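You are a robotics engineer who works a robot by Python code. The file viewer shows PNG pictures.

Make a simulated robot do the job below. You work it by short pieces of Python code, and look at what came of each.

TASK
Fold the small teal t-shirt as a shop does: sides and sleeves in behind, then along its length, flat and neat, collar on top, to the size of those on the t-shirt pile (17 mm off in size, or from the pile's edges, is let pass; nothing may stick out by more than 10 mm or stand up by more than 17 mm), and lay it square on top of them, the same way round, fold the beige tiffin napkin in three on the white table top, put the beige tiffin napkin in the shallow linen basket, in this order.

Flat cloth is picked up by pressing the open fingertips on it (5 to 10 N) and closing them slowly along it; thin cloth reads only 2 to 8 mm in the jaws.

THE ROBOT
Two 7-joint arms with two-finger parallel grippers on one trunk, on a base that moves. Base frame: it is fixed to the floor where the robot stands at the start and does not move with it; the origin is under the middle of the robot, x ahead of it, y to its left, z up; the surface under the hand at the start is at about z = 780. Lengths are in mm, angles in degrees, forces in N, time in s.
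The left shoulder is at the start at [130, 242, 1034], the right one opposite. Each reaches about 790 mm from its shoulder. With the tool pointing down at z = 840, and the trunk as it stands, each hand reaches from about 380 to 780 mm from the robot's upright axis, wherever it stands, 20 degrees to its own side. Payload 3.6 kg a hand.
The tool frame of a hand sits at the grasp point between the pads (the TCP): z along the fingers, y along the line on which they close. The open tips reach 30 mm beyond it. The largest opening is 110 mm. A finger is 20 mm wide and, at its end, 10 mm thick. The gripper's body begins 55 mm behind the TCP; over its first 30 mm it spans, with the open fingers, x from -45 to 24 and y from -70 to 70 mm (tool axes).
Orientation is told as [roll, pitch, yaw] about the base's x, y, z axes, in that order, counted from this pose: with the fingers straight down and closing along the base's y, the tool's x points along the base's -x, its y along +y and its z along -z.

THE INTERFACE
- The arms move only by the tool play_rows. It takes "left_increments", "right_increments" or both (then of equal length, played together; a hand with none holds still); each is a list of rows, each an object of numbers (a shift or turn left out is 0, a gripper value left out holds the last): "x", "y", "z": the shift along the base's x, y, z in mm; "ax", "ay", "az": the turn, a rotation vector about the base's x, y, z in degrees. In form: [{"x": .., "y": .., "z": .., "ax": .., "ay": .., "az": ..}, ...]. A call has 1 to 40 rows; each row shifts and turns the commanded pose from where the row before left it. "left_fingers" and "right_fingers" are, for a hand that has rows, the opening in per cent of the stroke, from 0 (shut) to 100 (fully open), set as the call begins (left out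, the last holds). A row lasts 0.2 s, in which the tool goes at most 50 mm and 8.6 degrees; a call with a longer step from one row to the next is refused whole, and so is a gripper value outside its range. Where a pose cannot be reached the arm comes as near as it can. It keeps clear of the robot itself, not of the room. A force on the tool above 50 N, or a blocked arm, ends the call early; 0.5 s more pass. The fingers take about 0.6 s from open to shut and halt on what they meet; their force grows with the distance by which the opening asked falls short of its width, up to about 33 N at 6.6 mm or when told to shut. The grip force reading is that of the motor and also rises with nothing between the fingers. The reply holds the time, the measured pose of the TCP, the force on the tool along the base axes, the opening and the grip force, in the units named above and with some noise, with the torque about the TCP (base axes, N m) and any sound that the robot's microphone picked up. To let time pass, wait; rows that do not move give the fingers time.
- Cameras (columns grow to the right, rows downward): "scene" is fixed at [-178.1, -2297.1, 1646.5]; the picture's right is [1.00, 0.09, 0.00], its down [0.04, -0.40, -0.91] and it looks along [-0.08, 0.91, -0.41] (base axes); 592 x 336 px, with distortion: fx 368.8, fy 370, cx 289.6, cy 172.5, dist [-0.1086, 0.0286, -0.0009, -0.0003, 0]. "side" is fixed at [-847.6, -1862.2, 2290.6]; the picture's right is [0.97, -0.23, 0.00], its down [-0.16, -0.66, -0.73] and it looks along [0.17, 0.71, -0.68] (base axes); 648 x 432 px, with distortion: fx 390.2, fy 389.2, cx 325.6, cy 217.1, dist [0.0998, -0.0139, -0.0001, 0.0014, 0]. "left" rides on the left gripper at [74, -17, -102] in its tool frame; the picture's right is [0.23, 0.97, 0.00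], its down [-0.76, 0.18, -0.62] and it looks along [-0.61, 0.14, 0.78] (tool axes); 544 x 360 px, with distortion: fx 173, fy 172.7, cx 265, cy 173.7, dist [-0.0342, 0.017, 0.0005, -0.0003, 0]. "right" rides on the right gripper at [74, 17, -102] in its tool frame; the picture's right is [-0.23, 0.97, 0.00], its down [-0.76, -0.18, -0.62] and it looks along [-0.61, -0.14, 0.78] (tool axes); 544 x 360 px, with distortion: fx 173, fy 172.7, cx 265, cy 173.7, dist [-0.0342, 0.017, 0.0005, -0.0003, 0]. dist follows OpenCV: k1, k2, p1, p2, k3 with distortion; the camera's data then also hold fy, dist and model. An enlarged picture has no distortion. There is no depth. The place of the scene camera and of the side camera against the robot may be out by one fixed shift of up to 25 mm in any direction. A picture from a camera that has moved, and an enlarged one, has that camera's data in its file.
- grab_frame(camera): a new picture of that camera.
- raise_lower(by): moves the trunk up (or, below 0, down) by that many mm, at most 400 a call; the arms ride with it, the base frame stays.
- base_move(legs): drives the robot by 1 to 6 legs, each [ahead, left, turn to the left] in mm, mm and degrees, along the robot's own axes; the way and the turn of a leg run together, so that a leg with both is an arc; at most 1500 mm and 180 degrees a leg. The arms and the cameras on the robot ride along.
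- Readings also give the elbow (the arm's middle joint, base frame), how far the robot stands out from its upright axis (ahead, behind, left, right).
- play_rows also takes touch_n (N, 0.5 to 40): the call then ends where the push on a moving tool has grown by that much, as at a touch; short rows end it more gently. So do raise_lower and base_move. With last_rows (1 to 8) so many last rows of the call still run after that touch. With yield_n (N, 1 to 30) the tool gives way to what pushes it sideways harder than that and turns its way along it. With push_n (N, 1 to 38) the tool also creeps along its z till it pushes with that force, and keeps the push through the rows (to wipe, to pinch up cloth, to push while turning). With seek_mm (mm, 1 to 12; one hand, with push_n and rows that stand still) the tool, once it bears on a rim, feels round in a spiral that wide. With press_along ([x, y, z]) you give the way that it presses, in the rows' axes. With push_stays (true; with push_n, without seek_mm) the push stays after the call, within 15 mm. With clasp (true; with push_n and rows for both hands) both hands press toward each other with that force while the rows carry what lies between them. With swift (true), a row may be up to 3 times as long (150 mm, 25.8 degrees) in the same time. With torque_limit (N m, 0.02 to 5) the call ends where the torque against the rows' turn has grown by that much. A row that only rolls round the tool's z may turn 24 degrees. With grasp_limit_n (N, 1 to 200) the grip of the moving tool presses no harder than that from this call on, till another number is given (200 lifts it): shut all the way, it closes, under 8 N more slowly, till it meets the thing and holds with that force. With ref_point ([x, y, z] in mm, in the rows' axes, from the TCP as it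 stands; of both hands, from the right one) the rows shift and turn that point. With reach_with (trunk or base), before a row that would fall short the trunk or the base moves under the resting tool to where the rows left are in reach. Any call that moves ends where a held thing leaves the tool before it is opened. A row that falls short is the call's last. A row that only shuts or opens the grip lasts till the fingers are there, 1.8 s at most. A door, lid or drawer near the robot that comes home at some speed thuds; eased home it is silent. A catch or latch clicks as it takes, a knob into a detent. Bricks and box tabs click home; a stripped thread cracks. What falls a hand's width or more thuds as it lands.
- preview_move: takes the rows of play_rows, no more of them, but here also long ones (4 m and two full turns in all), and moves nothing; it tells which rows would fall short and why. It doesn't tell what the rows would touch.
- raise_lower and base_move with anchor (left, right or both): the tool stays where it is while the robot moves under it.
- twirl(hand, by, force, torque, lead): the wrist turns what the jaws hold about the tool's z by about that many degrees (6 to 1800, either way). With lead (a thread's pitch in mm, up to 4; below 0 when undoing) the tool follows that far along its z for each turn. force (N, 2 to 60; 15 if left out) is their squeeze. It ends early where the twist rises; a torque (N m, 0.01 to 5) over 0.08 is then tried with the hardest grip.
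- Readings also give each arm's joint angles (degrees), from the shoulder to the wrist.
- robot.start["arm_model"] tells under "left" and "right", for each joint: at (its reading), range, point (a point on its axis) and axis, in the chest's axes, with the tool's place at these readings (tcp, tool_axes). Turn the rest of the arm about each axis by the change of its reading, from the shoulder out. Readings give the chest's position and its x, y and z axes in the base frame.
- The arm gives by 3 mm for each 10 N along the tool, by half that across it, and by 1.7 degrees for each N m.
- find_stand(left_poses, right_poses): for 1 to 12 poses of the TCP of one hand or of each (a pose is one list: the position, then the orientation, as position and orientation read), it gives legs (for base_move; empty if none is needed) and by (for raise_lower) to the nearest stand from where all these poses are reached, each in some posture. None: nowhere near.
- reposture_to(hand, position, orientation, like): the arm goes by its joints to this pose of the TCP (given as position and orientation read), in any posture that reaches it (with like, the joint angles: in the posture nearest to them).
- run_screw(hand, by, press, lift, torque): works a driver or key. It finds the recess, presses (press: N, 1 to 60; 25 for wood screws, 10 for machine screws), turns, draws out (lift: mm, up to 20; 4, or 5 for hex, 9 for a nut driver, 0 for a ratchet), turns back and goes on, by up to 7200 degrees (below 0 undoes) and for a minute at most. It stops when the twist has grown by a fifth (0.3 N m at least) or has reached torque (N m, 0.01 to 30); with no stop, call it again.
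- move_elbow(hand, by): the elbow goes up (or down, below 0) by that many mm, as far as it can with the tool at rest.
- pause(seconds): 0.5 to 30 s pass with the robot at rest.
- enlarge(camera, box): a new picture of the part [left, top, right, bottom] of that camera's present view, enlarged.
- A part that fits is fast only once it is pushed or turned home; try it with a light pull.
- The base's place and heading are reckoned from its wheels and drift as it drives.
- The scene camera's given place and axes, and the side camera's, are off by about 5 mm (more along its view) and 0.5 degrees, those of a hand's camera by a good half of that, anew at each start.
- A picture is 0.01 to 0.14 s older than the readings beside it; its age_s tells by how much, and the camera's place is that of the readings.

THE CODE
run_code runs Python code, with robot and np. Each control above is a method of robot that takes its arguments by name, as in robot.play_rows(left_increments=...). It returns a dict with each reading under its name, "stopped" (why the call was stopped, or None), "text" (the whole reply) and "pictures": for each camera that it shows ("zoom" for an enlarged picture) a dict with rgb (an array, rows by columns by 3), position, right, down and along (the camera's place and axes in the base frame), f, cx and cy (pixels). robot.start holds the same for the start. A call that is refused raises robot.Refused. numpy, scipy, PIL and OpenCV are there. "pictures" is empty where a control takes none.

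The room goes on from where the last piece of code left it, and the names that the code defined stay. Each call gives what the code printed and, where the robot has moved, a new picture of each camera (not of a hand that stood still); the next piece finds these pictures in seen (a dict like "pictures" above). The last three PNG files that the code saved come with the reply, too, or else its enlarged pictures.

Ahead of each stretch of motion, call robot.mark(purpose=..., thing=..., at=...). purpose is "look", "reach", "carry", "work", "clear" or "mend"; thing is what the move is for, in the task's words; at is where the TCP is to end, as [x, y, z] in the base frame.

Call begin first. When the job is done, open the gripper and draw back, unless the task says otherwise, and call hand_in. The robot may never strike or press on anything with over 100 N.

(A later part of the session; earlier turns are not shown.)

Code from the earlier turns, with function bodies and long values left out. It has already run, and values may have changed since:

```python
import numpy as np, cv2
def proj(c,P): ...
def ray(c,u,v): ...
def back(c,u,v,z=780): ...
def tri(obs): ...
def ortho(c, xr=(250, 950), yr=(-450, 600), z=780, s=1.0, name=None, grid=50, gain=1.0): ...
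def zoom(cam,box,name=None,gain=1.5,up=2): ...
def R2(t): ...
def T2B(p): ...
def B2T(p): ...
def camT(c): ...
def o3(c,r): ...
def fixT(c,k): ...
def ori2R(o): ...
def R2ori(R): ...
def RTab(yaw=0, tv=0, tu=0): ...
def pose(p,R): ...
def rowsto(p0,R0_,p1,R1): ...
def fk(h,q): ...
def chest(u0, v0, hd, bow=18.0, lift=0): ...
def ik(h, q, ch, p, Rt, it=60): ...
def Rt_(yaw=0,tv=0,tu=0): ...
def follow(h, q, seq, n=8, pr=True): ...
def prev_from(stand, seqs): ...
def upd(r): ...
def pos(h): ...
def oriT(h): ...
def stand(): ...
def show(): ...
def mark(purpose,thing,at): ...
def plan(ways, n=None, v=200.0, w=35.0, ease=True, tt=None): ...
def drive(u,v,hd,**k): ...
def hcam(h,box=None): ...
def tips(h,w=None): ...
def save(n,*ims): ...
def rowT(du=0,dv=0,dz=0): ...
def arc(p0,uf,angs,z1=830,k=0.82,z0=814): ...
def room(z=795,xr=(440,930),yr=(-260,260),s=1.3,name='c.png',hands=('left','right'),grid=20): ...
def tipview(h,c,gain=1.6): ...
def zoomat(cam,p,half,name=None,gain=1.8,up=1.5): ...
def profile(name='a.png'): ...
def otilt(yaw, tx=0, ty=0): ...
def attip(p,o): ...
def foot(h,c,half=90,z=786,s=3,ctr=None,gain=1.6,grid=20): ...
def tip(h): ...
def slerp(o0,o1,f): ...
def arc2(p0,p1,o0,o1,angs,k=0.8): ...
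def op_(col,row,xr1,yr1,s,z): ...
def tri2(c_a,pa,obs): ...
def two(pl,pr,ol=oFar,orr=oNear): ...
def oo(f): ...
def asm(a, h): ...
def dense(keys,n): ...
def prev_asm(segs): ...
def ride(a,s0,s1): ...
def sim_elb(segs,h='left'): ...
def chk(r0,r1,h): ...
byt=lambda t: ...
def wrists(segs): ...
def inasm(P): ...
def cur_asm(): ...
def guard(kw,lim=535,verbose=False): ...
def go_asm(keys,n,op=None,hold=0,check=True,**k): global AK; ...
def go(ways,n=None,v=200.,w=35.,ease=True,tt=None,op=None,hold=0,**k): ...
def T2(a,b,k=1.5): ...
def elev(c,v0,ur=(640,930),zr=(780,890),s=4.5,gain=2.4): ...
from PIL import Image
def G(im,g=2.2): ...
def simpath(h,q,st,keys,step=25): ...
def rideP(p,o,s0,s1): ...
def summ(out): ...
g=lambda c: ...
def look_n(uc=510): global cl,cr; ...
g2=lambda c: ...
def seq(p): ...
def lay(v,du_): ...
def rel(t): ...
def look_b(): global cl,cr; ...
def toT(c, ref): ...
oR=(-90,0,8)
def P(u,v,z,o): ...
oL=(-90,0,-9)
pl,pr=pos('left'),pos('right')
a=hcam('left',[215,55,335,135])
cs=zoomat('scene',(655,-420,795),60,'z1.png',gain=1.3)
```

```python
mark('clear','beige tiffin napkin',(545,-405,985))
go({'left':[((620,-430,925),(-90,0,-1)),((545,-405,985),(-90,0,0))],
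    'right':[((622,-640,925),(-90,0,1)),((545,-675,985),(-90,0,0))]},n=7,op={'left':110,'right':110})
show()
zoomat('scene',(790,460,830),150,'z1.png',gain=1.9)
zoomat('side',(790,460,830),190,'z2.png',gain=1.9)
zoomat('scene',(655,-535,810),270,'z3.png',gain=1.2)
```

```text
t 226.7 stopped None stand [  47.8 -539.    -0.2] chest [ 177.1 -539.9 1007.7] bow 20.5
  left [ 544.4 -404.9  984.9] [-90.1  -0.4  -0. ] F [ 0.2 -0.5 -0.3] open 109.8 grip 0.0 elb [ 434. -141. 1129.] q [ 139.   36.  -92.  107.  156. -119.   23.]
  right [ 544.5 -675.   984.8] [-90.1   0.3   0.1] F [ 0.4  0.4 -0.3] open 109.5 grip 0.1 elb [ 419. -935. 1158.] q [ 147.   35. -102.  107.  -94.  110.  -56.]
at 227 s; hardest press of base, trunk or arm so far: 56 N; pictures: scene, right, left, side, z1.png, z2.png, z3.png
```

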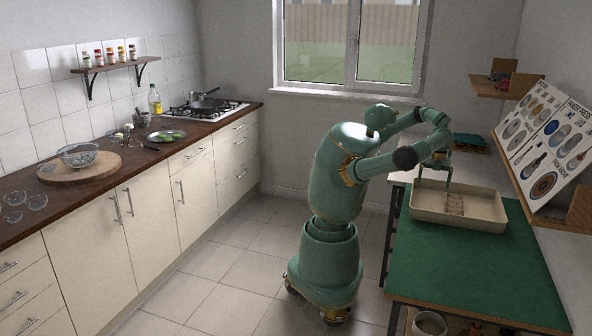

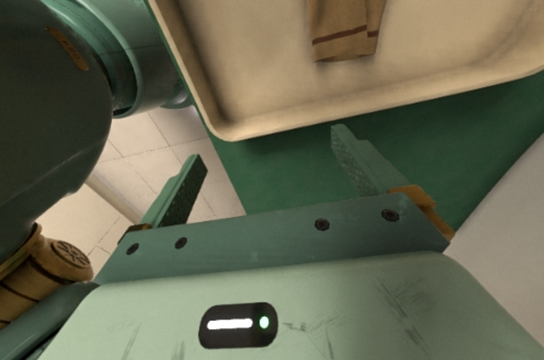

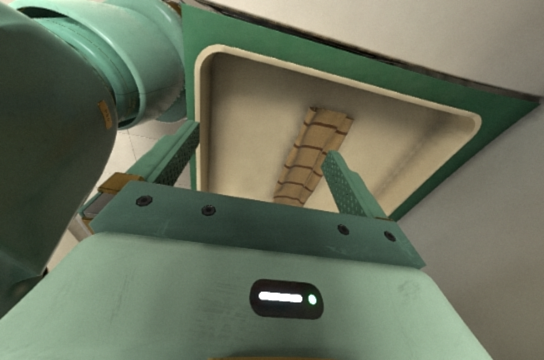

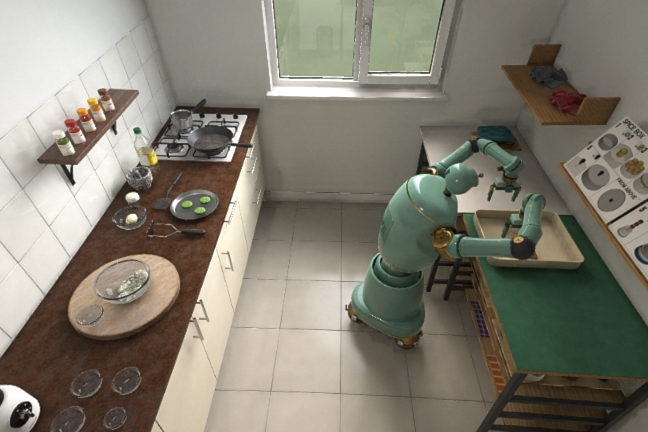

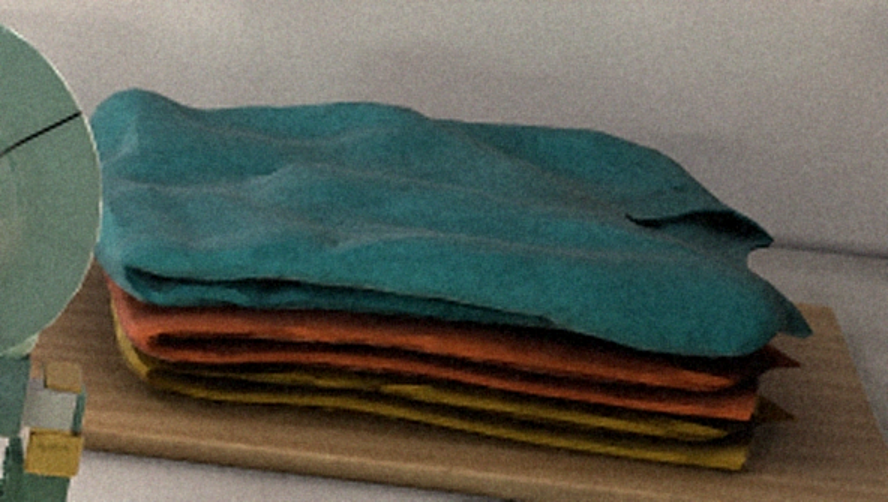

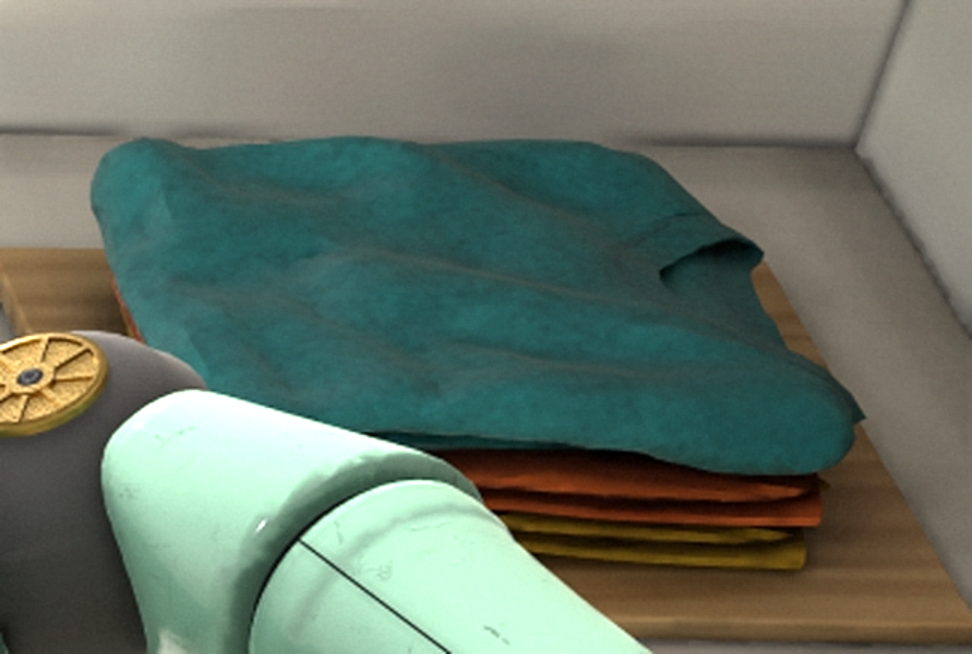

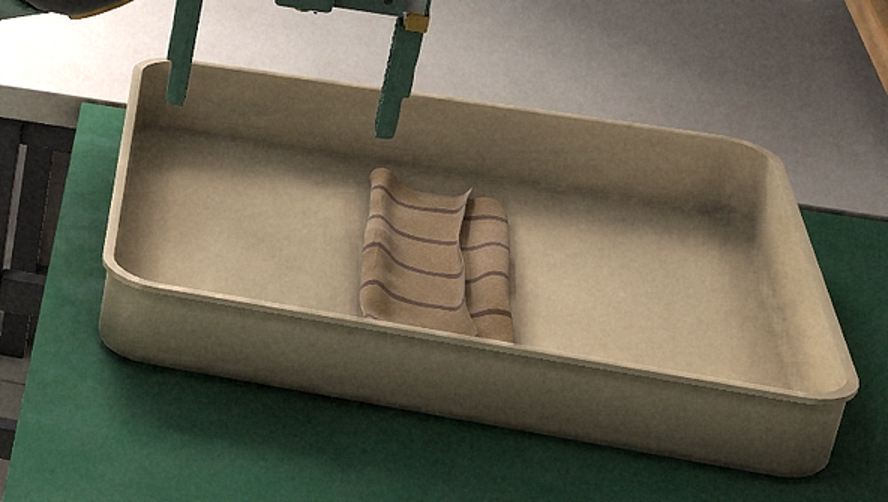

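Request:
hand_in()

```text
Handed in.
```

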